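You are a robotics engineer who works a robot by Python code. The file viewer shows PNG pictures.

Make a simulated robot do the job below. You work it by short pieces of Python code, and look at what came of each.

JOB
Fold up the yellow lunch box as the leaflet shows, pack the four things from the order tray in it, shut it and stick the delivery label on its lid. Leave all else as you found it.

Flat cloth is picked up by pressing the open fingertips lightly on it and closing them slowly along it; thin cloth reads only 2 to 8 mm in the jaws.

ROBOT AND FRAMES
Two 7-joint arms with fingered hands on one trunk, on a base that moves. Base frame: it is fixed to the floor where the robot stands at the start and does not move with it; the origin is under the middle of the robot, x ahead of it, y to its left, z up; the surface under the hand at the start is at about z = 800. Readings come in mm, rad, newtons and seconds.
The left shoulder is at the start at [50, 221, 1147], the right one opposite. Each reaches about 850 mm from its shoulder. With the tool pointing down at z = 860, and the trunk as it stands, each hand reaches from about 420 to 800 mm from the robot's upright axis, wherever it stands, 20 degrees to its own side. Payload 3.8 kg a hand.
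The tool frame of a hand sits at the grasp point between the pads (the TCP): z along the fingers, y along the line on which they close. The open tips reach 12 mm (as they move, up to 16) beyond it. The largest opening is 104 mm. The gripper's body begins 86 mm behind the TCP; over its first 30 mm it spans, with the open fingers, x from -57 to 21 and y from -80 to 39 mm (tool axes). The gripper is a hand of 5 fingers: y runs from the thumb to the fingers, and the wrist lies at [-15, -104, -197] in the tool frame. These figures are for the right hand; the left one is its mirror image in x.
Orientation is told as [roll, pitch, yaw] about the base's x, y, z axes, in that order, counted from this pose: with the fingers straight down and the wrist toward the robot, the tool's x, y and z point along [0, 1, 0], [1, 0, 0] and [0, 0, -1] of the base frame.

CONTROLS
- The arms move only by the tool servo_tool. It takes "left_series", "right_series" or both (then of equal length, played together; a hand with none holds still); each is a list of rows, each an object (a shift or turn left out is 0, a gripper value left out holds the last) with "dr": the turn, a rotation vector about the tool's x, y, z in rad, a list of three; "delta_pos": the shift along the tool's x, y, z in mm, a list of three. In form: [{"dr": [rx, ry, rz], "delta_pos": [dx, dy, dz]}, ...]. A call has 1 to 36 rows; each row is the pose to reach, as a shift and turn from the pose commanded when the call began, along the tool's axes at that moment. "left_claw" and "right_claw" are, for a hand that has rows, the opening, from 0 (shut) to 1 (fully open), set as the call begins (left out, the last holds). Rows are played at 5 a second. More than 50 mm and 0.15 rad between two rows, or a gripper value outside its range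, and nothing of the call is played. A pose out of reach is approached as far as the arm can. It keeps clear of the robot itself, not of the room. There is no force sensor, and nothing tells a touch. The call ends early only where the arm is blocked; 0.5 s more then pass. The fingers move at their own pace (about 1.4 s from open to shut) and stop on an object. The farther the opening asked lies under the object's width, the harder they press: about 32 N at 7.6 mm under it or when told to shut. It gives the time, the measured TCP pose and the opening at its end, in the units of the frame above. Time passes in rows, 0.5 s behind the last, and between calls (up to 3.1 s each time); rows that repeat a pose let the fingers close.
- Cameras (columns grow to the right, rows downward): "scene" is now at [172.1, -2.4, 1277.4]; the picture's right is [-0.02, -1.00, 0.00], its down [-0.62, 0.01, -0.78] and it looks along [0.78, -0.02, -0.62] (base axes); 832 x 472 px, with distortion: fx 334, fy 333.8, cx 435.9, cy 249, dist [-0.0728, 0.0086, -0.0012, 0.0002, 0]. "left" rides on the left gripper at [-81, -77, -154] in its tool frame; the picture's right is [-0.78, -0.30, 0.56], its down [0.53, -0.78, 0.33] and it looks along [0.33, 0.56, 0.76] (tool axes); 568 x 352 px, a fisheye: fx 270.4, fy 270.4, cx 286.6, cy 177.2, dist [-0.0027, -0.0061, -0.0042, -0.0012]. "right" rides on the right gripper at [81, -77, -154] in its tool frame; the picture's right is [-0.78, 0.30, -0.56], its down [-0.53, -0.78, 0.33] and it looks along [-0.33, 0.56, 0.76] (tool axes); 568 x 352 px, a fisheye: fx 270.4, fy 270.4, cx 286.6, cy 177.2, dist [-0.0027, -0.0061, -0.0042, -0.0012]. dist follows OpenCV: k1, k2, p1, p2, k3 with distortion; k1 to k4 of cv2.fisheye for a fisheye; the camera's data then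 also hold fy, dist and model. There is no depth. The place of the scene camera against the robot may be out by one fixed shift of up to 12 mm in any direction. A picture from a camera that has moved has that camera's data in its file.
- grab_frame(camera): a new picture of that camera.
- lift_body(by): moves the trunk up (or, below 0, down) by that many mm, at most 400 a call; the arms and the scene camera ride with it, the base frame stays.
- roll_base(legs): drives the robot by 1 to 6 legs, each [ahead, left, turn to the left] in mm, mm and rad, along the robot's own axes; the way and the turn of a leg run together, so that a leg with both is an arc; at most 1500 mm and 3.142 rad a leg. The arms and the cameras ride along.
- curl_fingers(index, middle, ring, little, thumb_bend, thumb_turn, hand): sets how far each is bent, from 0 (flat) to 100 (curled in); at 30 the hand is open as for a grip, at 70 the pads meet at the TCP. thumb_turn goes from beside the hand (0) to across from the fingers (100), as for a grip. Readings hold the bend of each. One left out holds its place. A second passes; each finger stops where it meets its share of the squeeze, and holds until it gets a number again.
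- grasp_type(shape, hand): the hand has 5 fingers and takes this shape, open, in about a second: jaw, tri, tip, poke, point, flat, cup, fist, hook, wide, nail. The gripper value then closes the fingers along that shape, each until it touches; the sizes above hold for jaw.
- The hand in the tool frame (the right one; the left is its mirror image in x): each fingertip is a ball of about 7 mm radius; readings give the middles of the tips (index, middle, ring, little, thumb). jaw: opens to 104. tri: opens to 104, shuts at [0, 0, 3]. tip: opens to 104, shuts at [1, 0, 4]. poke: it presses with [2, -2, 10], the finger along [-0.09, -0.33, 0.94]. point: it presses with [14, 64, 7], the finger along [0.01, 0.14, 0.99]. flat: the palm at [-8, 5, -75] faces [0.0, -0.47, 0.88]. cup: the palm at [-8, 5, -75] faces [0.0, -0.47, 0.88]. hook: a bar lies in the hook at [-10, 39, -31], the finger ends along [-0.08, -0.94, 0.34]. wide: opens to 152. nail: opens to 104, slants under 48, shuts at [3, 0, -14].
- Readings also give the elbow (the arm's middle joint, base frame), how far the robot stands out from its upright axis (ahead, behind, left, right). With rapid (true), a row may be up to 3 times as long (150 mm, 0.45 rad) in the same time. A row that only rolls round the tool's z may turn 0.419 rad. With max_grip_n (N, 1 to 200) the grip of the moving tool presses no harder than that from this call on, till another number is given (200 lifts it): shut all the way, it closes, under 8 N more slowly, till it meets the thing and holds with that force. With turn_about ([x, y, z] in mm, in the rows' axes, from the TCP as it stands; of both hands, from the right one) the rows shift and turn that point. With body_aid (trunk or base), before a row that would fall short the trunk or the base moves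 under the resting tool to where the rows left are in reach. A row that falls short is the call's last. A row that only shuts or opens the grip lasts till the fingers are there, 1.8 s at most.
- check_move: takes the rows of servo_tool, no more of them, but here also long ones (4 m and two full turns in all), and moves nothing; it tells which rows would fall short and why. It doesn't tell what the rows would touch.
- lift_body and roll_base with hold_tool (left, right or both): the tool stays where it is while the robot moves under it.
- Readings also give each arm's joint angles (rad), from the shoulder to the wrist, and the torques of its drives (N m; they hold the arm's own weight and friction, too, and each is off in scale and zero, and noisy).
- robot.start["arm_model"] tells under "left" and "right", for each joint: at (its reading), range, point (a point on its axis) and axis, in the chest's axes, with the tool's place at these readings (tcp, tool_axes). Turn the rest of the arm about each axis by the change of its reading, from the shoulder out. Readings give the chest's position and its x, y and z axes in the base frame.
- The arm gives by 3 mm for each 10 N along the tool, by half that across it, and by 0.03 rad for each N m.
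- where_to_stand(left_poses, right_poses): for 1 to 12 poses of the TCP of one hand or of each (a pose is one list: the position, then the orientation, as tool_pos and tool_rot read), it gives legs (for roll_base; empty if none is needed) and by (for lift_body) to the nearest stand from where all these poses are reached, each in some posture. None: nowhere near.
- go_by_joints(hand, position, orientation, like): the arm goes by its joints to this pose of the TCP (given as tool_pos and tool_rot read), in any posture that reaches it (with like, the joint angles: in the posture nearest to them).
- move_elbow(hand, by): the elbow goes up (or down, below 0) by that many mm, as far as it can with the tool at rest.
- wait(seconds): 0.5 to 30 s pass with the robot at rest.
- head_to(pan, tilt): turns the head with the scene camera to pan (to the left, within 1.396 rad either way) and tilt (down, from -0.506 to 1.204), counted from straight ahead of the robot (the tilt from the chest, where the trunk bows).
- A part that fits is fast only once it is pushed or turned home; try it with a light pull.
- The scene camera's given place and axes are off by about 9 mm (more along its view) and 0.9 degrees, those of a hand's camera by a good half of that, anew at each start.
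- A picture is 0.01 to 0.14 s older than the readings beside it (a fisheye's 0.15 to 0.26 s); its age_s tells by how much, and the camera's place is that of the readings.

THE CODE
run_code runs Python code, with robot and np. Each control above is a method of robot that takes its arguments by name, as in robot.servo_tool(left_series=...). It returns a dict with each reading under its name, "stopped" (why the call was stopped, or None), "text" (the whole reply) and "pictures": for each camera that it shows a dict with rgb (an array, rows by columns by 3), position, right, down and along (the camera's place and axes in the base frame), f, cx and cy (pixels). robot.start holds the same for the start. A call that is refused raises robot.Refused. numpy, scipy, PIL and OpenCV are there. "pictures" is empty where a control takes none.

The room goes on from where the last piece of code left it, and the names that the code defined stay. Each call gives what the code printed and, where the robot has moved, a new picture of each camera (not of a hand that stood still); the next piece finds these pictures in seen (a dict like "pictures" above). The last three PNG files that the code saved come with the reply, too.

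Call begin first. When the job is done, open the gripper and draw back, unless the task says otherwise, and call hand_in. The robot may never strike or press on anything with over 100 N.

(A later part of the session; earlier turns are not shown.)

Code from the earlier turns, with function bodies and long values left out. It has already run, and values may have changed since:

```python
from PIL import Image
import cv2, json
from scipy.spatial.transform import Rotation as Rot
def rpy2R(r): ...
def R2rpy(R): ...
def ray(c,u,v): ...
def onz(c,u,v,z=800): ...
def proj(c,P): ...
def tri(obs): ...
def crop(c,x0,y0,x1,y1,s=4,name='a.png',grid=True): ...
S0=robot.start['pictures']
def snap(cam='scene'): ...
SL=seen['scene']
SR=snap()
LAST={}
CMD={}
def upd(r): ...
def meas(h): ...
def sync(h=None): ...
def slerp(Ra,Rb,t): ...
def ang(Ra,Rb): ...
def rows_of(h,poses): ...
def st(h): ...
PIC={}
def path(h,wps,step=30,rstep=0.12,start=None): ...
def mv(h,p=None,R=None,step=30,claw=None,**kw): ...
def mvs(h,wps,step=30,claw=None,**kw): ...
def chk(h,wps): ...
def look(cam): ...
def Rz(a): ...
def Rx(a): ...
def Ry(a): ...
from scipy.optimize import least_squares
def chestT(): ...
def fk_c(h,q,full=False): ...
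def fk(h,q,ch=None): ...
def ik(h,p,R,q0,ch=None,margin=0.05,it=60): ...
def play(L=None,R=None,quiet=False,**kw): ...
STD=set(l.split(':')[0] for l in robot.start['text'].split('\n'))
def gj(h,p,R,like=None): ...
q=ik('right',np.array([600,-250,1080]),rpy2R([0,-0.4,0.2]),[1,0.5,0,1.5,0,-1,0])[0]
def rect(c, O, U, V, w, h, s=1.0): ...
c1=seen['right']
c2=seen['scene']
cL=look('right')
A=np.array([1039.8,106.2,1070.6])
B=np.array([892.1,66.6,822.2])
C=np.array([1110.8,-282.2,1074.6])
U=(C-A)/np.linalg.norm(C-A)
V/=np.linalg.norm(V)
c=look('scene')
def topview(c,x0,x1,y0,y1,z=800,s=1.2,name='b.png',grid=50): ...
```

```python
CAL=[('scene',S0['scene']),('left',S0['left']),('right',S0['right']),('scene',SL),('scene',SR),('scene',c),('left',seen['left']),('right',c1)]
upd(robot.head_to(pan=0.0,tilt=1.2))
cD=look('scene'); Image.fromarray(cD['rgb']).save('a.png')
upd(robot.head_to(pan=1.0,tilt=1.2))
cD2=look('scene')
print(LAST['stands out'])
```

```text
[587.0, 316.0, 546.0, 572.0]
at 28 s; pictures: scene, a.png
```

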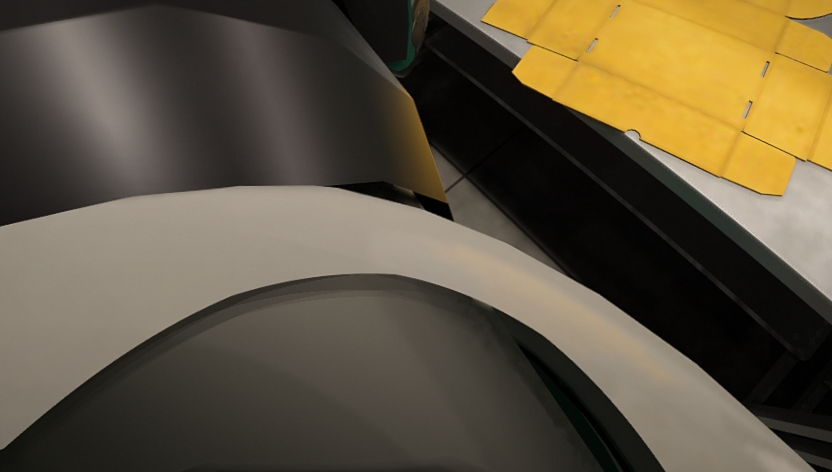

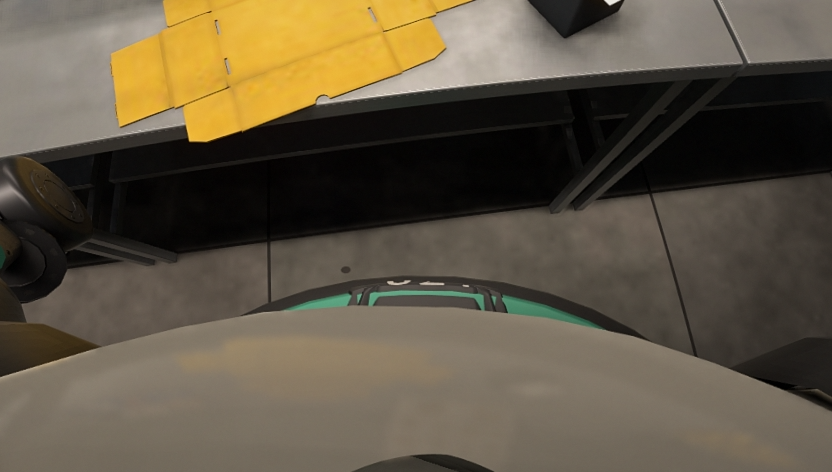

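```python
CAL+=[('scene',cD),('scene',cD2)]
for uv in [(555,211),(582,207),(420,277),(175,262),(270,240),(400,225)]: print(uv,onz(cD,*uv,0).round())
upd(robot.head_to(pan=0.35,tilt=0.75))
upd(robot.grasp_type(shape='fist',hand='left'))
for p,r in [([600,380,1050],[0,-0.2,0.0]),([620,330,1000],[0,0.1,-0.6]),([680,400,950],[0,-0.3,-0.3]),([560,330,930],[0.2,-0.5,0.3])]:
    print(chk('left',[(p,rpy2R(r))]).split('\n')[0])
    try: mv('left',p,rpy2R(r))
    except RuntimeError: pass
    robot.wait(seconds=0.5)
    CAL.append(('left',look('left')))
    CAL.append(('scene',look('scene')))
ims=[x[1]['rgb'] for x in CAL[-8::2]]
Image.fromarray(np.vstack([np.hstack(ims[:2]),np.hstack(ims[2:])])).save('a.png')
```

```text
(555, 211) [ 557. -465.    0.]
(582, 207) [ 574. -575.    0.]
(420, 277) [298.  59.   0.]
(175, 262) [ 352. 1018.    0.]
(270, 240) [440. 640.   0.]
(400, 225) [499. 137.   0.]
every row is in reach
L pos [ 599.9  379.6 1051.2] rpy [ 0.003 -0.199 -0.003] err [-0.1 -0.4  1.2] 0.004 gap 95.9 q [ 0.88  0.5   0.13  1.72  0.51 -1.66 -0.04]
every row is in reach
L pos [ 620.2  329.6 1001.3] rpy [ 0.005  0.104 -0.603] err [ 0.2 -0.4  1.3] 0.007 gap 95.9 q [ 1.13  0.47 -0.09  1.24  0.76 -1.78 -0.55]
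every row is in reach
L pos [679.2 399.7 949.8] rpy [ 0.002 -0.302 -0.301] err [-0.8 -0.3 -0.2] 0.003 gap 95.9 q [ 0.89  0.46  0.18  1.24  0.76 -1.27 -0.58]
every row is in reach
L pos [558.9 331.6 930.8] rpy [ 0.201 -0.504  0.302] err [-1.1  1.6  0.8] 0.005 gap 95.9 q [ 0.28  0.23  0.    2.13 -0.32 -1.24  0.32]
at 39 s; pictures: scene, left, a.png
```

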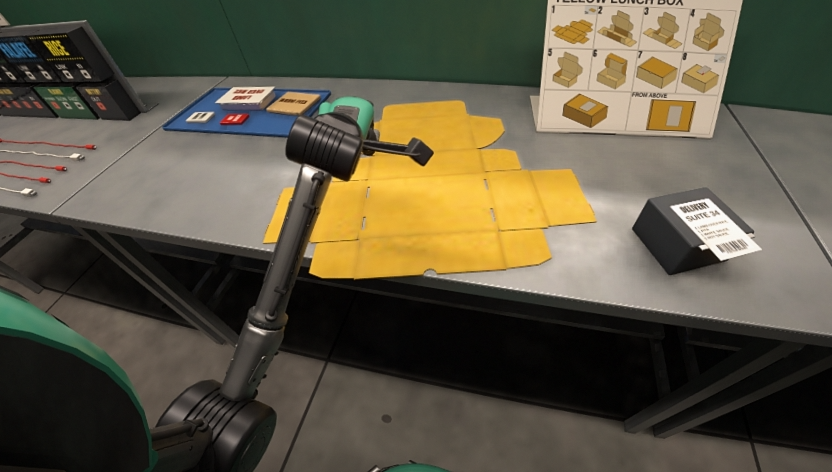

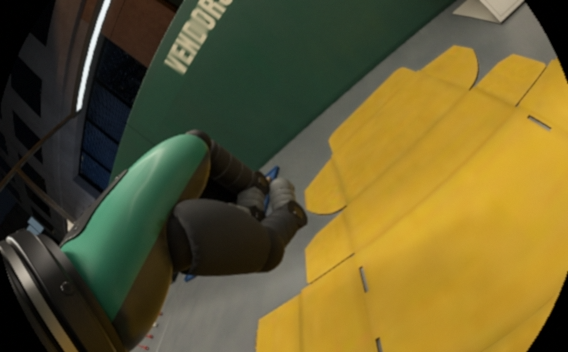

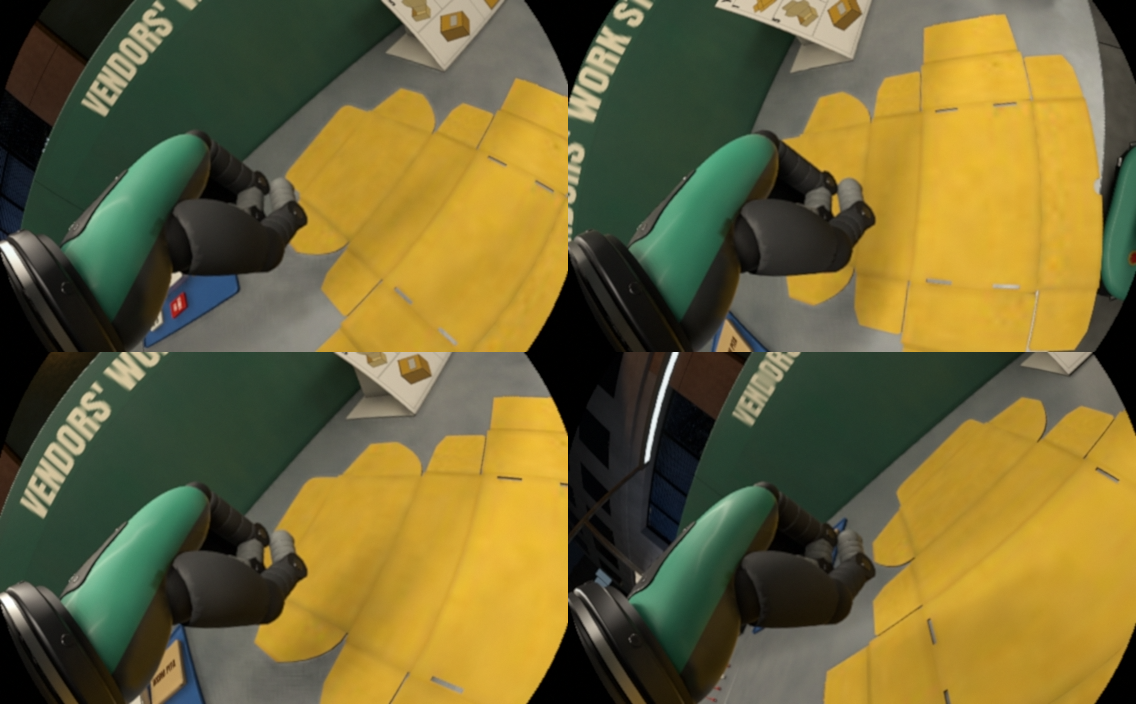

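```python
mv('left',[520,430,1080],rpy2R([0,-0.3,0.2]))
def roll(legs,**kw):
    r=upd(robot.roll_base(legs=legs,**kw)); sync()
    ex=[l for l in r['text'].split('\n') if l.split(':')[0] not in STD]
    print(ex,r['stopped'],LAST['robot x, y, heading'])
def base_to(x,y,th,**kw):
    x0,y0,t0=LAST['robot x, y, heading']
    d=Rz(-t0)@np.array([x-x0,y-y0,0])
    legs=[]
    if np.hypot(d[0],d[1])>2: legs.append([float(d[0]),float(d[1]),0])
    if abs(th-t0)>0.004: legs.append([0,0,float(th-t0)])
    if legs: roll(legs,**kw)
def lift(by,**kw):
    r=upd(robot.lift_body(by=by,**kw)); sync(); print(r['stopped'],LAST['chest position'],LAST['chest axes'][0],LAST['trunk travel left (down, up)'])
def head(p,t): upd(robot.head_to(pan=p,tilt=t))
base_to(20,165,0.127)
head(0,0.75)
CAL.append(('scene',look('scene')))
for p,r in [([600,50,1050],[0,-0.1,0.2]),([620,150,1000],[0,0.1,0.8]),([680,50,950],[0,-0.3,0.4]),([560,100,930],[-0.2,-0.4,-0.1])]:
    try: mv('right',p,rpy2R(r))
    except RuntimeError: pass
    robot.wait(seconds=0.5)
    CAL.append(('right',look('right')))
ims=[x[1]['rgb'] for x in CAL[-4:]]
Image.fromarray(np.vstack([np.hstack(ims[:2]),np.hstack(ims[2:])])).save('a.png')
mv('right',[580,-120,1080],rpy2R([0,-0.3,0.1]))
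for p,t in [(0.5,0.5),(-0.5,0.9),(0,1.0),(0,0.7)]:
    head(p,t); CAL.append(('scene',look('scene')))
```

```text
L pos [ 520.1  431.1 1078.4] rpy [ 0.003 -0.299  0.201] err [ 0.1  1.1 -1.6] 0.004 gap 95.9 q [ 0.72  0.47  0.39  2.04  0.4  -1.78 -0.03]
[] None [17.8, 167.0, 0.125]
R pos [ 601.6   49.6 1052.7] rpy [ 0.005 -0.099  0.196] err [ 1.6 -0.4  2.7] 0.006 gap 95.8 q [ 1.28  0.84 -0.78  1.93  0.9  -1.56  0.72]
R pos [ 621.4  149.8 1000.3] rpy [-0.003  0.101  0.802] err [ 1.4 -0.2  0.3] 0.004 gap 95.8 q [ 1.38  0.52 -0.91  1.48  1.15 -1.47  0.09]
R pos [680.3  49.7 951.7] rpy [-0.006 -0.302  0.398] err [ 0.3 -0.3  1.7] 0.007 gap 95.8 q [ 1.03  0.85 -0.8   1.74  0.78 -0.97  0.46]
R pos [559.  101.4 932.3] rpy [-0.199 -0.404 -0.106] err [-1.   1.4  2.3] 0.007 gap 95.8 q [ 0.96  0.58 -1.06  2.11 -0.07 -1.82  1.12]
R pos [ 580.8 -122.3 1081.2] rpy [-0.002 -0.3    0.1  ] err [ 0.8 -2.3  1.2] 0.002 gap 95.8 q [ 0.74  1.52 -0.29  2.12  1.14 -1.08  0.68]
at 61 s; pictures: scene, right, left, a.png
```

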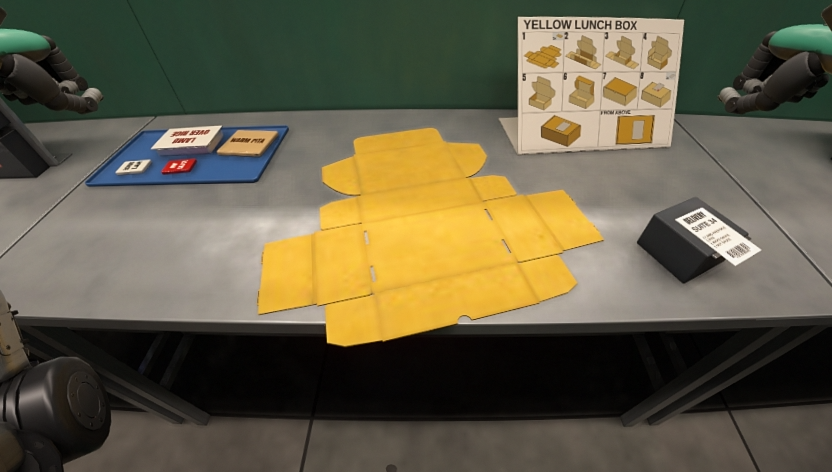

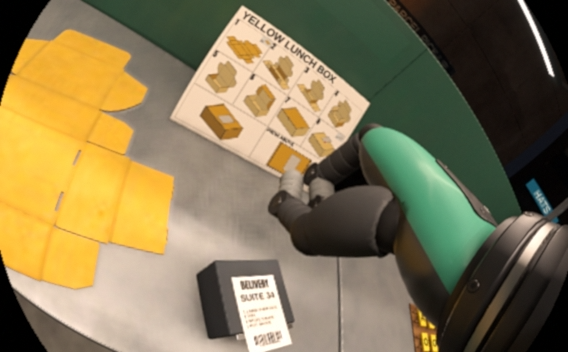

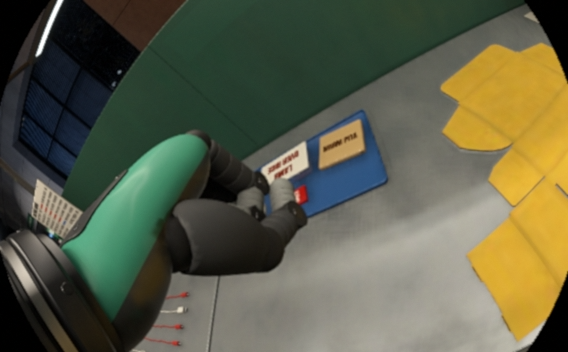

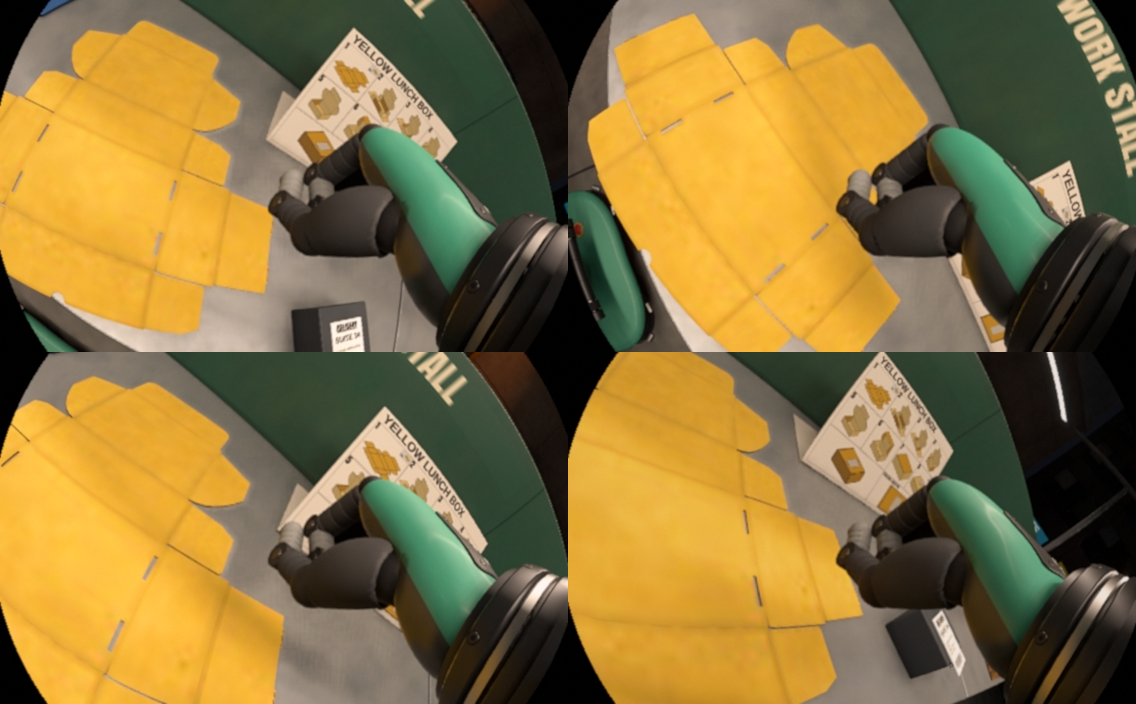

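```python
OFF={k:np.zeros(6) for k in ['scene','left','right']}
def cor(c,name,off=None):
    o=OFF[name] if off is None else off
    if 'raw' in c: c=c['raw']
    Rc=np.array([c['right'],c['down'],c['along']]).T
    u,_,vt=np.linalg.svd(Rc);Rc=u@vt
    Rn=Rc@Rot.from_rotvec(o[3:]).as_matrix()
    d=dict(c);d['raw']=c;d['position']=np.array(c['position'])+Rc@o[:3];d['right'],d['down'],d['along']=Rn.T
    return d
def yel(o):
    o=o.astype(np.float32);return (o[...,0]*0.6+o[...,1]*0.4-o[...,2])/(o.mean(2)*0+o[...,0]+30)
F=np.array([(597,375),(513,340),(693,143),(610,108),(447,175),(412,500),(558,561),(379,368),(530,-8),(648,-79),(796,-20),(828,110),(668,493),(810,540),(958,173),(1025,300),(945,497),(438,400),(600,10),(720,425),(812,190),(606,470),(765,80),(870,478),(957,262)],float)
ref=CAL[-1][1]
def patch(c,P,z,hw): return rect(c,[P[0]+hw,P[1]+hw,z],[0,-1,0],[-1,0,0],2*hw,2*hw,1.0)
def observe(F,z,sr):
    obs=[]
    T=[cv2.GaussianBlur(yel(patch(cor(ref,'scene'),P,z,22)),(0,0),1.5) for P in F]
    for ci,(nm,c) in enumerate(CAL):
        cc=cor(c,nm);H,Wd=c['rgb'].shape[:2]
        for fi,P in enumerate(F):
            uv=proj(cc,[P[0],P[1],z])[0]
            if (np.r_[P,z]-cc['position'])@cc['along']<50 or not(15<uv[0]<Wd-15 and 15<uv[1]<H-15): continue
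            if nm!='scene' and np.hypot(uv[0]-286,uv[1]-177)>275: continue
            pt=patch(cc,P,z,22+sr)
            if (pt.max(2)<70).mean()>0.04 and fi not in(7,17): continue
            m=cv2.matchTemplate(cv2.GaussianBlur(yel(pt),(0,0),1.2),T[fi],cv2.TM_CCOEFF_NORMED)
            j,i=np.unravel_index(m.argmax(),m.shape)
            if m.max()<0.88 or i in(0,2*sr) or j in(0,2*sr): continue
            di=0.5*(m[j,i-1]-m[j,i+1])/(m[j,i-1]-2*m[j,i]+m[j,i+1]);dj=0.5*(m[j-1,i]-m[j+1,i])/(m[j-1,i]-2*m[j,i]+m[j+1,i])
            Q=[P[0]-(j+dj-sr),P[1]-(i+di-sr),z]
            obs.append((ci,fi,proj(cc,Q)[0]))
    return obs
def bundle(obs,F,z):
    by={}
    for ci,fi,uv in obs: by.setdefault(ci,[]).append((fi,uv))
    nc=len(CAL)
    def res(x,rep=False):
        o={k:x[6*i:6*i+6]*[1,1,1,.001,.001,.001] for i,k in enumerate(OFF)};zz=x[18];FF=x[19:19+2*len(F)].reshape(-1,2);e=x[19+2*len(F):].reshape(nc,6);r=[]
        for ci,l in by.items():
            nm,c=CAL[ci];idx=[a for a,b in l]
            d=(proj(cor(c,nm,o[nm]+e[ci]*[1,1,1,.001,.001,.001]),np.c_[FF[idx],np.full(len(idx),zz)])-np.array([b for a,b in l]))
            if rep: print(ci,nm,len(l),np.sqrt((d**2).mean()).round(2),e[ci].round(1))
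            r.append(d.ravel()/0.5)
        r.append(x[:18]/np.array([8,8,8,12,12,12]+[4,4,4,7,7,7]*2));r.append((e/[.5,.5,.5,1.2,1.2,1.2]).ravel())
        return np.concatenate(r)
    x0=np.r_[np.concatenate([OFF[k]/[1,1,1,.001,.001,.001] for k in OFF]),z,F.ravel(),np.zeros(6*nc)]
    s=least_squares(res,x0,loss='soft_l1',max_nfev=25)
    for i,k in enumerate(OFF): OFF[k]=s.x[6*i:6*i+6]*[1,1,1,.001,.001,.001]
    return s.x[19:19+2*len(F)].reshape(-1,2),s.x[18],res,s.x
z=800
obs=observe(F,z,22);print(len(obs));F1,z,res,x=bundle(obs,F,z);print(z,OFF)
obs=observe(F1,z,8);print(len(obs));F2,z,res,x=bundle(obs,F1,z);print(z,OFF);res(x,True);
```

```text
420
802.3048576741995 {'scene': array([ 6.798,  7.421,  1.186,  0.005, -0.011, -0.013]), 'left': array([ 1.78 , -2.725,  5.507,  0.009, -0.   ,  0.001]), 'right': array([-1.832,  2.747, -4.177,  0.001,  0.004, -0.001])}
434
802.1536374860127 {'scene': array([ 6.929,  7.722,  1.373,  0.005, -0.011, -0.013]), 'left': array([ 1.659, -2.835,  5.483,  0.009,  0.001,  0.001]), 'right': array([-1.885,  2.863, -3.996,  0.   ,  0.004, -0.001])}
0 scene 22 0.48 [ 0.1  0.  -0.2 -0.6  0.2 -0.3]
1 left 14 0.15 [ 0.3  0.  -0.2  0.2  0.8 -0.2]
2 right 8 0.25 [-0.   0.3 -0.2 -0.1 -0.5 -0.4]
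3 scene 12 0.15 [ 0.2  0.2  0.  -0.8  0.7  0.5]
4 scene 10 0.31 [-0.1  0.   0.  -0.3 -0.1 -0.7]
5 scene 23 0.14 [ 0.2  0.   0.1 -0.2  0.5  0.1]
6 left 14 0.36 [-0.7  0.1  0.3 -0.2 -2.2  1. ]
7 right 10 0.3 [ 0.6  0.4  0.4 -0.3  3.8 -1.4]
8 scene 8 0.14 [-0.  -0.3 -0.1  1.6 -0.2 -0. ]
9 scene 8 0.28 [ 0.2 -0.  -0.   0.4  0.3  0.4]
10 left 14 0.33 [-0.1 -0.2 -0.1  0.1 -0.5 -0.5]
11 scene 23 0.18 [ 0.2  0.   0.1 -0.1  0.5  0. ]
12 left 15 0.3 [ 0.8 -0.4 -0.1  0.9  2.4  0.3]
13 scene 23 0.17 [ 0.1  0.1  0.  -0.1  0.5 -0.1]
14 left 9 0.41 [-0.2 -0.1 -0.2  0.1 -0.2 -0.2]
15 scene 23 0.14 [ 0.1  0.   0.1 -0.1  0.5 -0. ]
16 left 13 0.23 [ 0.1  0.8  0.5 -1.  -0.  -0.3]
17 scene 18 0.14 [ 0.1  0.1 -0.1 -0.1  0.3  0. ]
18 scene 23 0.09 [-0.2 -0.   0.   0.1 -0.8 -0. ]
19 right 19 0.25 [-0.2 -0.3  0.  -0.  -0.2  1.4]
20 right 14 0.26 [-0.6 -0.1 -0.4  0.4 -1.6  0.1]
21 right 13 0.25 [ 0.  -0.4 -0.1  1.  -0.1 -0.5]
22 right 12 0.26 [ 0.2  0.1  0.2 -0.8  0.8  1. ]
23 scene 21 0.16 [ 0.   0.2  0.2 -0.2 -0.2  0.4]
24 scene 23 0.27 [-0.4 -0.2 -0.   0.2 -1.1 -0.4]
25 scene 19 0.17 [-0.2 -0.2 -0.1  0.6 -0.8 -0.2]
26 scene 23 0.09 [-0.2 -0.   0.   0.  -0.7  0.1]
at 61 s; pictures: none, as the robot has not moved
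```

```python
cs=cor(ref,'scene')
crop(ref,0,280,832,350,2,'b.png')
print(F2[:5])
ctr=F2[:4].mean(0);d=(F2[0]-F2[1]+F2[2]-F2[3]);d2=(F2[0]+F2[1]-F2[2]-F2[3]);th=np.arctan2(-d2[0],d2[1]);print(ctr,np.arctan2(d[1],d[0]),th)
ex=np.array([np.cos(th),np.sin(th),0]);ey=np.array([-np.sin(th),np.cos(th),0])
acc=0;wt=0
for nm,c in CAL:
    if nm!='scene':continue
ims=[rect(cor(CAL[i][1],'scene'),np.r_[ctr,802.2]+450*ex+330*ey,-ey,-ex,660,650,2) for i in (18,26,24)]
o=np.mean(ims[:2],0).astype(np.uint8)
g=o[...,1].astype(np.float32);g=np.clip((g-cv2.GaussianBlur(g,(0,0),15))*6+150,0,255).astype(np.uint8);o=np.dstack([g,g,o[...,2]//2+g//2])
for y in range(-300,301,50): cv2.putText(o,str(y),(int((330-y)*2)-14,14),0,.45,(255,0,0),1);cv2.line(o,(int((330-y)*2),18),(int((330-y)*2),28),(255,0,0))
for x in range(-150,451,50): cv2.putText(o,str(x),(0,int((450-x)*2)+4),0,.45,(255,0,0),1);cv2.line(o,(35,int((450-x)*2)),(45,int((450-x)*2)),(255,0,0))
Image.fromarray(o).save('a.png')
```

```text
[[586.197 373.128]
 [503.831 337.148]
 [686.985 145.985]
 [604.26  110.13 ]
 [442.441 172.632]]
[595.318 241.598] 0.41041782244315456 0.41706113148989626
at 61 s; pictures: b.png, a.png
```

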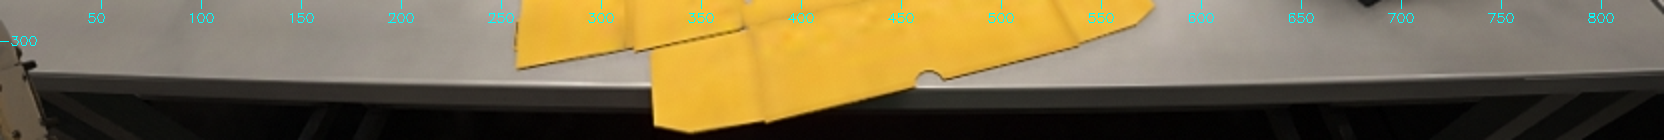

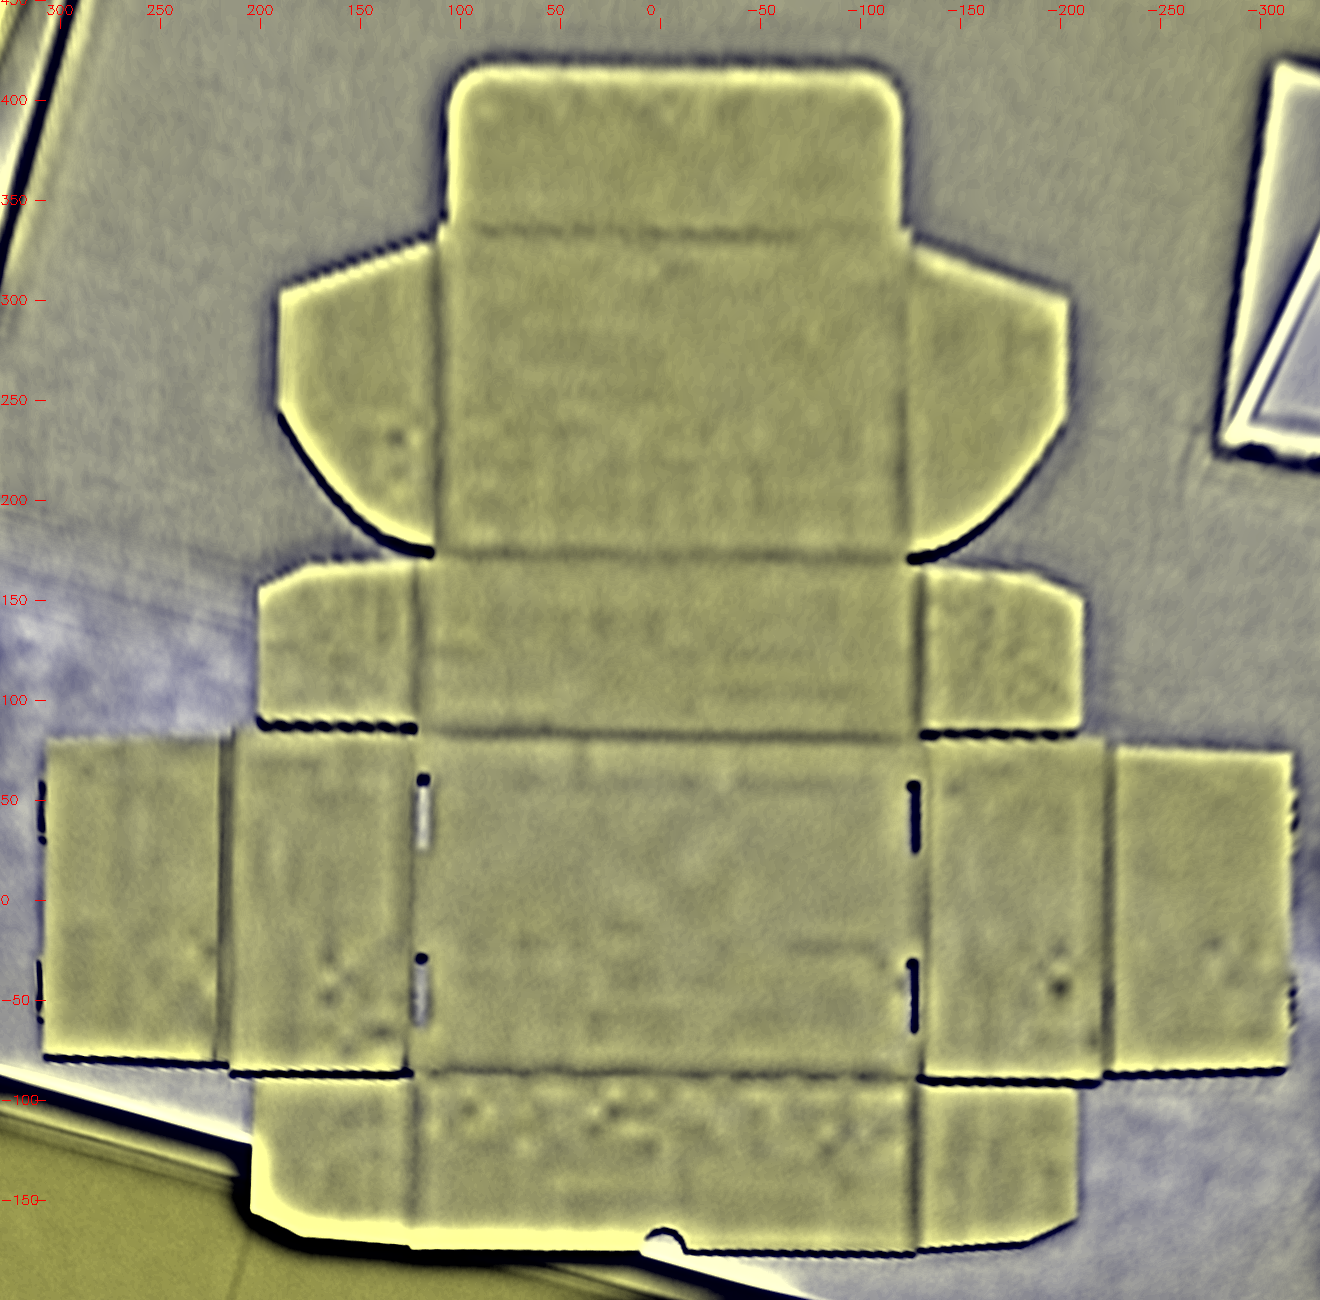

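```python
e=np.array([onz(cs,*uv) for uv in [(20,316.5),(150,319.5),(300,322),(500,323),(650,320.5),(815,316.5)]]);print(e)
k=np.polyfit(e[:,1],e[:,0],1);TH=np.arctan(-k[0]);print(TH,np.polyval(k,e[:,1])-e[:,0])
WO=np.array([np.polyval(k,230),230,800.]);WR=Rz(TH);print(WO)
def toW(p): return WR.T@(np.array(p,float)-WO)
def toB(p): return WR@np.array(p,float)+WO
def meas(h): return toW(LAST[h+'_tool_pos']),WR.T@rpy2R(LAST[h+'_tool_rot'])
def chestT(): return toW(LAST['chest position']),WR.T@np.array(LAST['chest axes'],float).T
def camW(c,nm):
    d=cor(c,nm);d['position']=toW(d['position'])
    for k in('right','down','along'): d[k]=WR.T@d[k]
    return d
def look(cam='scene'):
    c=camW(snap(cam),cam);PIC[cam]=c;return c
def sn(cam='scene'): return camW(seen[cam],cam)
def st(h):
    p,R=meas(h);pc,Rc=CMD[h]
    return f"{h[0].upper()} pos {p.round(1)} rpy {R2rpy(R).round(2)} err {(p-pc).round(1)} {ang(R,Rc):.3f} gap {LAST[h+'_finger_gap']} q {np.array(LAST[h+'_joint angles']).round(2)}"
def gj(h,p,R,like=None):
    kw={} if like is None else dict(like=[float(x) for x in like])
    r=upd(robot.go_by_joints(hand=h,position=toB(p).tolist(),orientation=R2rpy(WR@R).tolist(),**kw))
    CMD[h]=(np.array(p,float),R)
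    ex=[l for l in r['text'].split('\n') if l.split(':')[0] not in STD]
    if ex: print('\n'.join(ex))
    print(st(h))
    if r['stopped']: sync(h); raise RuntimeError(r['stopped'])
def basew():
    x,y,t=LAST['robot x, y, heading'];p=toW([x,y,800]);return np.array([p[0],p[1],t-TH])
def baseW(x,y,th=0,**kw):
    p=toB([x,y,0]);base_to(p[0],p[1],th+TH,**kw);print('base',basew())
def tips(h):
    p,R=meas(h);return np.array(LAST[h+'_fingertips'])@R.T+p
sync();print(basew())
# box model: flat coordinates, base centre at origin, x to the lid, y left
BX=84.7;BY=129.;HF=88.5;HB=90.5;LL=160.5;LW=117.5;TK=85;EY=125.5;SO=88.5;SS=6.5;SI=86
def mir(p,s): return [(x,y*s) for x,y in p]
PAN={'base':(None,None,None,[(-BX,-BY),(BX,-BY),(BX,BY),(-BX,BY)]),
 'F':('base',(-BX,0),(0,1),[(-BX,-EY),(-BX,EY),(-BX-HF,EY),(-BX-HF,10),(-BX-HF+10,0),(-BX-HF,-10),(-BX-HF,-EY)]),
 'B':('base',(BX,0),(0,-1),[(BX,-EY),(BX,EY),(BX+HB,EY),(BX+HB,-EY)]),
 'L':('B',(BX+HB,0),(0,-1),[(BX+HB,-LW),(BX+HB,LW),(BX+HB+LL,LW),(BX+HB+LL,-LW)]),
 'T':('L',(BX+HB+LL,0),(0,-1),[(335.7,-113),(335.7,113),(402,113),(415,108),(420.7,95),(420.7,-95),(415,-108),(402,-113)])}
for n,s in(('l',1),('r',-1)):
    PAN['EF'+n]=('F',(0,EY*s),(s,0),mir([(-BX-2,EY),(-BX-3,206),(-156,206),(-168,180),(-171.5,EY)],s))
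    PAN['EB'+n]=('B',(0,EY*s),(s,0),mir([(BX+2,EY),(BX+3,206),(156,206),(168,180),(171.5,EY)],s))
    PAN['S'+n]=('base',(0,BY*s),(s,0),mir([(-BX,BY),(-BX,BY+SO),(BX,BY+SO),(BX,BY)],s))
    PAN['U'+n]=('S'+n,(0,(BY+SO)*s),(s,0),mir([(-82,BY+SO),(-82,BY+SO+SS),(82,BY+SO+SS),(82,BY+SO)],s))
    PAN['I'+n]=('U'+n,(0,(BY+SO+SS)*s),(s,0),mir([(-82,224),(-79.5,310),(79.5,310),(82,224)],s))
    PAN['D'+n]=('L',(0,LW*s),(s,0),mir([(176,LW),(181,140),(196,162),(218,181),(245,196.5),(305,196.5),(332,LW)],s))
BOX=dict(x=0,y=0,yaw=0,z=2,pitch=0,roll=0)
def panT(n,b):
    if n=='base': return Rz(b['yaw'])@Ry(b.get('pitch',0))@Rx(b.get('roll',0)),np.array([b['x'],b['y'],b.get('z',2)],float)
    par,p,a,_=PAN[n];R,t=panT(par,b);Ri=Rot.from_rotvec(np.r_[a,0]*np.radians(b.get(n,0))).as_matrix();p=np.r_[p,0]
    return R@Ri,R@(p-Ri@p)+t
def bp(n,pt,b=None):
    R,t=panT(n,b or BOX);pt=np.array(pt,float)
    if pt.shape[-1]==2: pt=np.concatenate([pt,np.zeros(pt.shape[:-1]+(1,))],-1)
    return pt@R.T+t
def poly(n,b,k=8):
    P=bp(n,PAN[n][3],b);Q=np.roll(P,-1,0);return np.concatenate([P[i]+(Q[i]-P[i])*np.linspace(0,1,k,endpoint=False)[:,None] for i in range(len(P))])
def over(c,b=None,box=None,s=2,name='a.png',only=None,pts=None):
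    b=b or BOX;H,Wd=c['rgb'].shape[:2]
    if box is None:
        uv=np.concatenate([proj(c,poly(n,b,2)) for n in PAN]);box=[max(0,int(uv[:,0].min()-25)),max(0,int(uv[:,1].min()-25)),min(Wd,int(uv[:,0].max()+25)),min(H,int(uv[:,1].max()+25))]
    x0,y0,x1,y1=box
    o=np.array(Image.fromarray(c['rgb'][y0:y1,x0:x1]).resize(((x1-x0)*s,(y1-y0)*s),Image.BICUBIC))
    for n in (only if only is not None else PAN):
        uv=(proj(c,poly(n,b))-[x0-.5,y0-.5])*s
        cv2.polylines(o,[(uv*16).astype(np.int32)],True,(0,60,255),1,cv2.LINE_AA,4)
    if pts is not None:
        for q in (proj(c,pts)-[x0-.5,y0-.5])*s: cv2.circle(o,(int(q[0]),int(q[1])),3,(255,0,0),-1)
    stp=20 if (x1-x0)<450 else 50
    for x in range((x0//stp+1)*stp,x1,stp):
        X=int((x-x0+.5)*s);cv2.line(o,(X,0),(X,6),(0,255,255),1);cv2.putText(o,str(x),(X-12,18),0,.38,(0,255,255),1)
    for y in range((y0//stp+1)*stp,y1,stp):
        Y=int((y-y0+.5)*s);cv2.line(o,(0,Y),(6,Y),(0,255,255),1);cv2.putText(o,str(y),(8,Y+4),0,.38,(0,255,255),1)
    if name: Image.fromarray(o).save(name)
    return o
p=toW(np.r_[ctr,802]-2.5*ex-4*ey);BOX.update(x=p[0],y=p[1],yaw=th-0.009-TH);print(BOX)
cw=camW(ref,'scene');over(cw,s=3);
for n,uv in dict(leafBL=(517,153),leafback=(499,118),dispL=(637,240),dispF=(684,282),trayFR=(257,182),trayFL=(86,185),trayBR=(289,126),wall=(400,109)).items(): print(n,onz(cw,*uv,0).round())
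```

```text
[[ 322.256  912.876  800.   ]
 [ 360.484  667.499  800.   ]
 [ 397.542  419.661  800.   ]
 [ 440.823  114.461  800.   ]
 [ 475.251 -122.097  800.   ]
 [ 515.68  -418.377  800.   ]]
0.14410580708015483 [ 2.016 -0.605 -1.699 -0.692 -0.793  1.772]
[423.365 230.    800.   ]
[-410.38    -3.907   -0.019]
{'x': np.float64(170.50697529928593), 'y': np.float64(-17.742245116753004), 'yaw': np.float64(0.26395532440974145), 'z': 2, 'pitch': 0, 'roll': 0}
leafBL [ 475. -222.    0.]
leafback [ 659. -201.    0.]
dispL [ 175. -406.    0.]
dispF [  75. -451.    0.]
trayFR [360. 390.   0.]
trayFL [363. 835.   0.]
trayBR [621. 395.   0.]
wall [716.  87.   0.]
at 61 s; pictures: a.png
```

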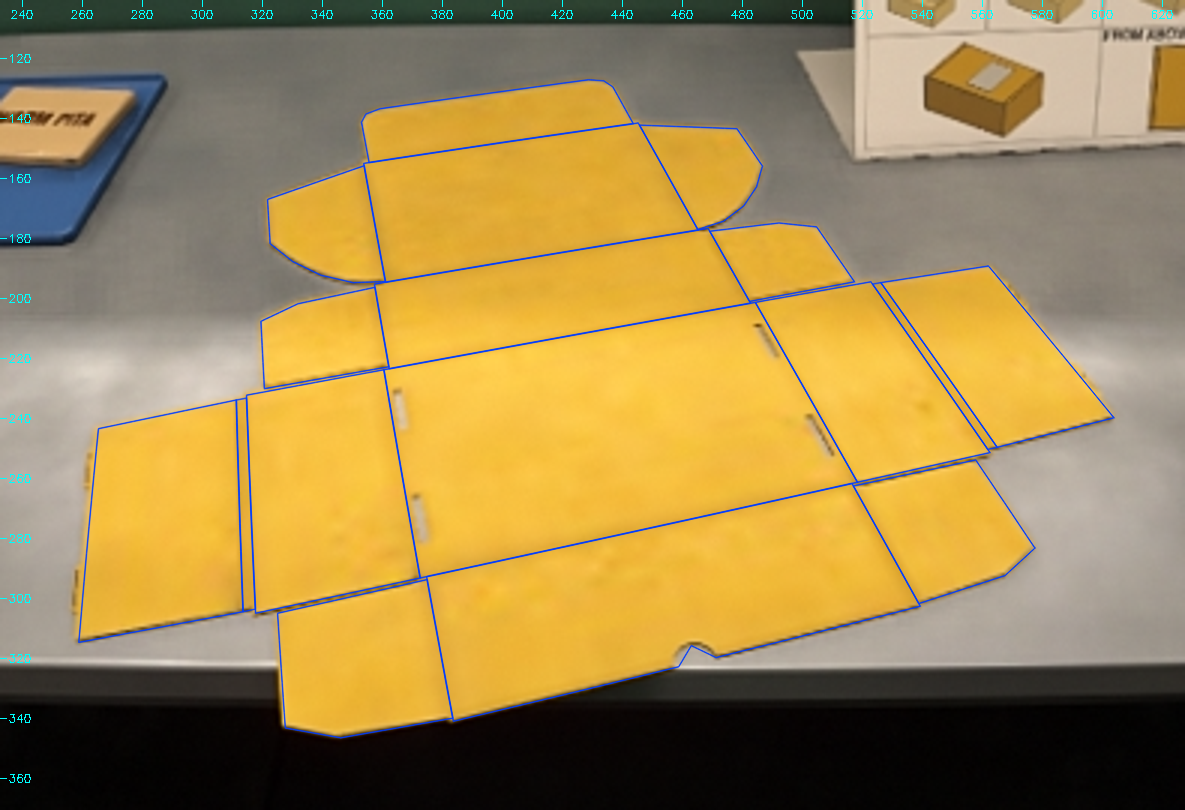

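```python
def shape(h,s): upd(robot.grasp_type(shape=s,hand=h))
def curl(h,**k): upd(robot.curl_fingers(hand=h,**k))
def grip(h,v,n=1,**kw): play(**{h[0].upper():[CMD[h]]*n},**{h+'_claw':v},quiet=True,**kw)
mv('right',[100,-60,230],rpy2R([0,0,1.45]))
ims=[];HS={}
def rec(nm):
    c=look();HS[nm]=(c,meas('right'),np.array(LAST['right_fingertips']));print(nm,LAST['right_bend'],LAST['right_fingertips'],LAST['right_finger_gap'])
    o=c['rgb'][0:260,350:690].copy();o=cv2.resize(o,None,fx=1.25,fy=1.25,interpolation=cv2.INTER_CUBIC)
    for q in (proj(c,tips('right'))-[350-.5,-.5])*1.25: cv2.circle(o,(int(q[0]),int(q[1])),2,(255,0,0),-1)
    cv2.putText(o,nm,(5,20),0,.7,(0,255,255),2);ims.append(o)
for s in ['flat','cup','point','poke','hook','wide','jaw']:
    shape('right',s);rec(s)
grip('right',0);rec('jawshut')
shape('right','nail');grip('right',0.15);rec('nail')
Image.fromarray(np.vstack([np.hstack(ims[i:i+3]) for i in(0,3,6)])).save('a.png')
```

```text
R pos [ 98.8 -58.1 233. ] rpy [-0.   -0.    1.45] err [-1.2  1.9  3. ] 0.007 gap 95.8 q [ 1.31  0.48 -0.77  1.59  1.52 -1.59 -0.52]
flat [6.0, 6.0, 6.0, 18.0, 73.0, 14.0] [[11.1, 90.4, -18.3], [-10.6, 98.0, -12.1], [-31.2, 90.8, -18.6], [-54.2, 64.6, -26.6], [42.7, 56.0, -47.0]] 95.8
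cup [0.0, 0.0, 0.0, 0.0, 33.0, 11.0] [[19.2, 95.8, -25.1], [-10.5, 106.8, -21.0], [-37.3, 101.0, -28.1], [-62.8, 75.1, -37.0], [52.0, 43.0, -35.9]] 59.8
point [28.0, 98.0, 98.0, 96.0, 99.0, 58.0] [[13.7, 63.5, -0.4], [-9.9, -6.8, -55.0], [-24.8, -10.3, -59.9], [-36.3, -11.6, -62.6], [18.7, 33.4, -28.3]] 0.0
poke [67.0, 90.0, 93.0, 91.0, 100.0, 95.0] [[0.8, 7.4, 5.1], [-8.7, -4.5, -42.0], [-24.5, -6.9, -52.1], [-39.4, -7.5, -53.4], [10.1, 1.2, -38.5]] 0.0
hook [58.0, 50.0, 54.0, 65.0, 76.0, 17.0] [[7.6, 34.2, -16.8], [-10.3, 39.5, -9.4], [-28.2, 34.6, -14.2], [-46.5, 22.6, -29.9], [48.4, 49.3, -41.2]] 40.0
wide [16.0, 19.0, 15.0, 3.0, 0.0, 79.0] [[5.8, 80.9, -14.2], [-11.2, 79.0, -11.7], [-26.3, 79.4, -14.9], [-45.5, 73.7, -34.2], [5.2, -78.1, -9.1]] 128.1
jaw [31.0, 28.0, 26.0, 26.0, 33.0, 100.0] [[6.6, 59.4, 2.0], [-11.9, 62.3, 3.0], [-27.2, 65.0, -2.3], [-44.1, 60.7, -21.0], [0.3, -60.4, 1.1]] 97.2
jawshut [70.0, 71.0, 71.0, 71.0, 70.0, 100.0] [[6.0, 2.9, 4.2], [-10.8, 2.1, 4.3], [-27.6, 4.4, 0.4], [-42.9, 5.0, -11.4], [-0.3, -5.9, 3.0]] 0.0
nail [73.0, 93.0, 95.0, 96.0, 50.0, 100.0] [[3.2, 15.9, -13.7], [-9.3, -4.0, -47.2], [-24.4, -7.0, -55.8], [-36.7, -9.4, -61.8], [2.6, -15.8, -14.6]] 15.4
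at 81 s; pictures: scene, right, a.png
```

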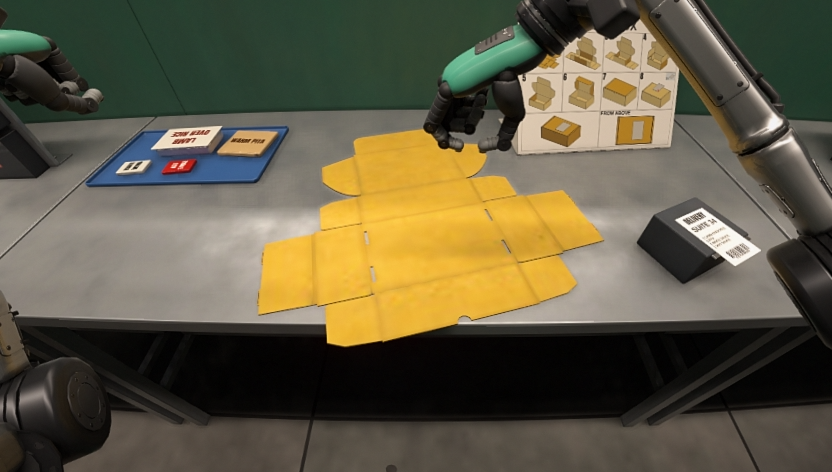

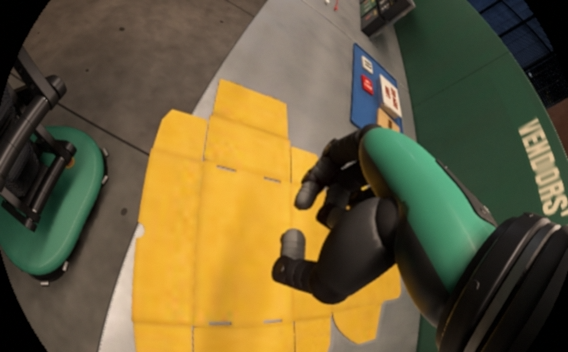

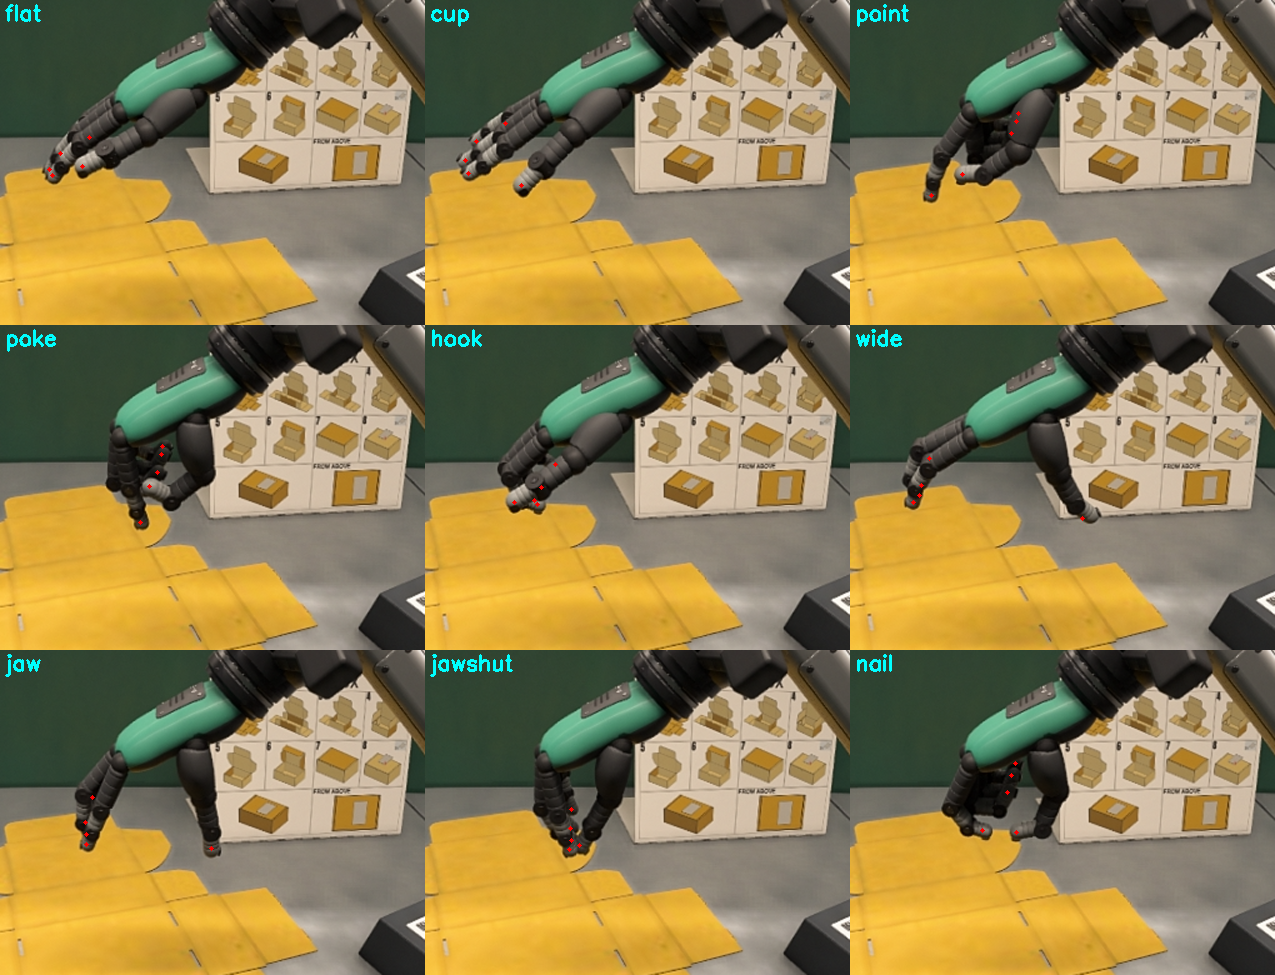

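```python
shape('right','flat')
mv('right',[60,-260,230],rpy2R([0,-0.3,0.6]))
shape('left','jaw')
RL=rpy2R([0,0,-1.2+BOX['yaw']])
p=bp('base',[0,0])
mv('left',[p[0],p[1],80],RL)
mv('left',[p[0],p[1],20],RL,step=15)
for z in (15,13,11,9):
    mv('left',[p[0],p[1],z],RL);print(tips('left')[:,2],LAST['left_joint torques'])
```

```text
R pos [  57.8 -257.1  229.6] rpy [-0.  -0.3  0.6] err [-2.2  2.9 -0.4] 0.003 gap 95.9 q [ 0.57  1.66 -0.34  2.23  1.69 -0.65  0.01]
L pos [169.6 -15.7  78.7] rpy [-0.    0.   -0.94] err [-0.9  2.  -1.3] 0.002 gap 102.6 q [ 0.92  0.2  -0.61  1.47  0.78 -1.39 -0.26]
L pos [167.9 -17.5  20.1] rpy [ 0.    0.   -0.94] err [-2.6  0.3  0.1] 0.003 gap 102.6 q [ 0.84  0.2  -0.64  1.41  0.76 -1.26 -0.31]
L pos [169.2 -16.5  16.6] rpy [ 0.    0.   -0.94] err [-1.3  1.3  1.6] 0.003 gap 102.6 q [ 0.84  0.2  -0.64  1.4   0.76 -1.25 -0.32]
[11.634 12.723 16.521 33.236 13.878] [15.47, -1.29, 4.32, 6.69, 0.24, 0.69, 0.07]
L pos [168.  -17.3  14.6] rpy [ 0.    0.   -0.94] err [-2.5  0.4  1.6] 0.003 gap 102.6 q [ 0.84  0.2  -0.64  1.4   0.75 -1.25 -0.32]
[ 9.678 10.803 14.636 31.377 11.818] [14.26, -1.93, 3.44, 7.05, 0.22, 0.66, 0.06]
L pos [170.4 -17.5  14.5] rpy [ 0.   -0.01 -0.94] err [-0.1  0.2  3.5] 0.006 gap 102.6 q [ 0.84  0.2  -0.64  1.4   0.76 -1.24 -0.32]
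[10.021 10.672 15.013 31.713 11.245] [13.24, -0.78, 3.17, 5.34, 0.07, 0.47, 0.03]
L pos [170.1 -17.6  14. ] rpy [ 0.   -0.01 -0.94] err [-0.4  0.1  5. ] 0.013 gap 103.3 q [ 0.83  0.2  -0.64  1.4   0.76 -1.23 -0.32]
[ 9.842 10.545 14.926 31.625 10.389] [11.78, -1.07, 2.17, 4.56, -0.21, 0.27, 0.06]
at 94 s; pictures: scene, right, left
```

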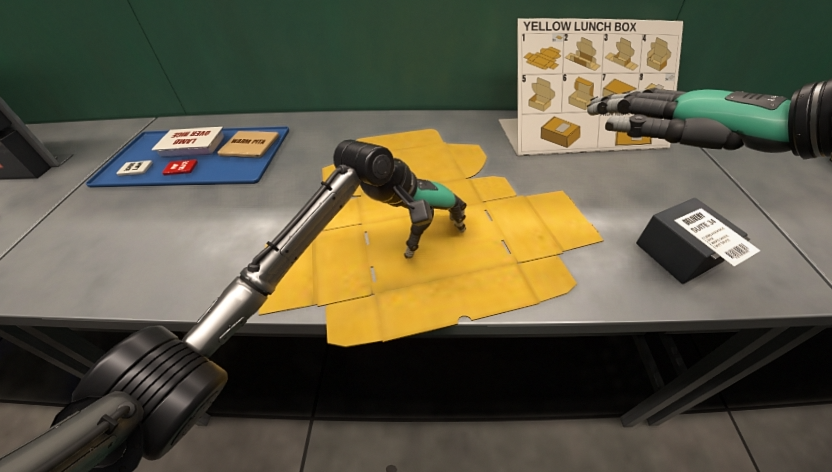

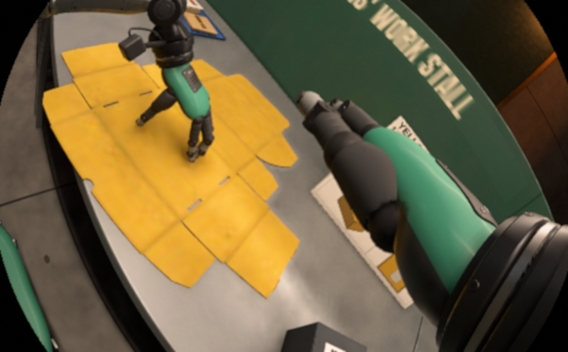

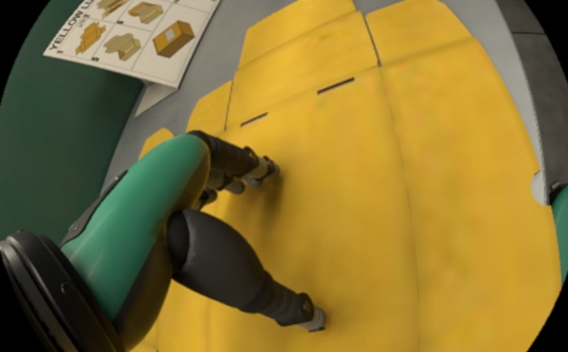

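```python
mv('left',[98,0,9],rpy2R([0,0,-1.2]),step=8)
BOX.update(x=98,y=0,yaw=0)
over(look(),s=2);
```

```text
L pos [100.3  -0.4  13.4] rpy [ 0.01 -0.02 -1.2 ] err [ 2.3 -0.4  4.4] 0.018 gap 102.7 q [ 0.71  0.34 -0.63  1.65  0.93 -1.32 -0.51]
at 96 s; pictures: scene, left, a.png
```

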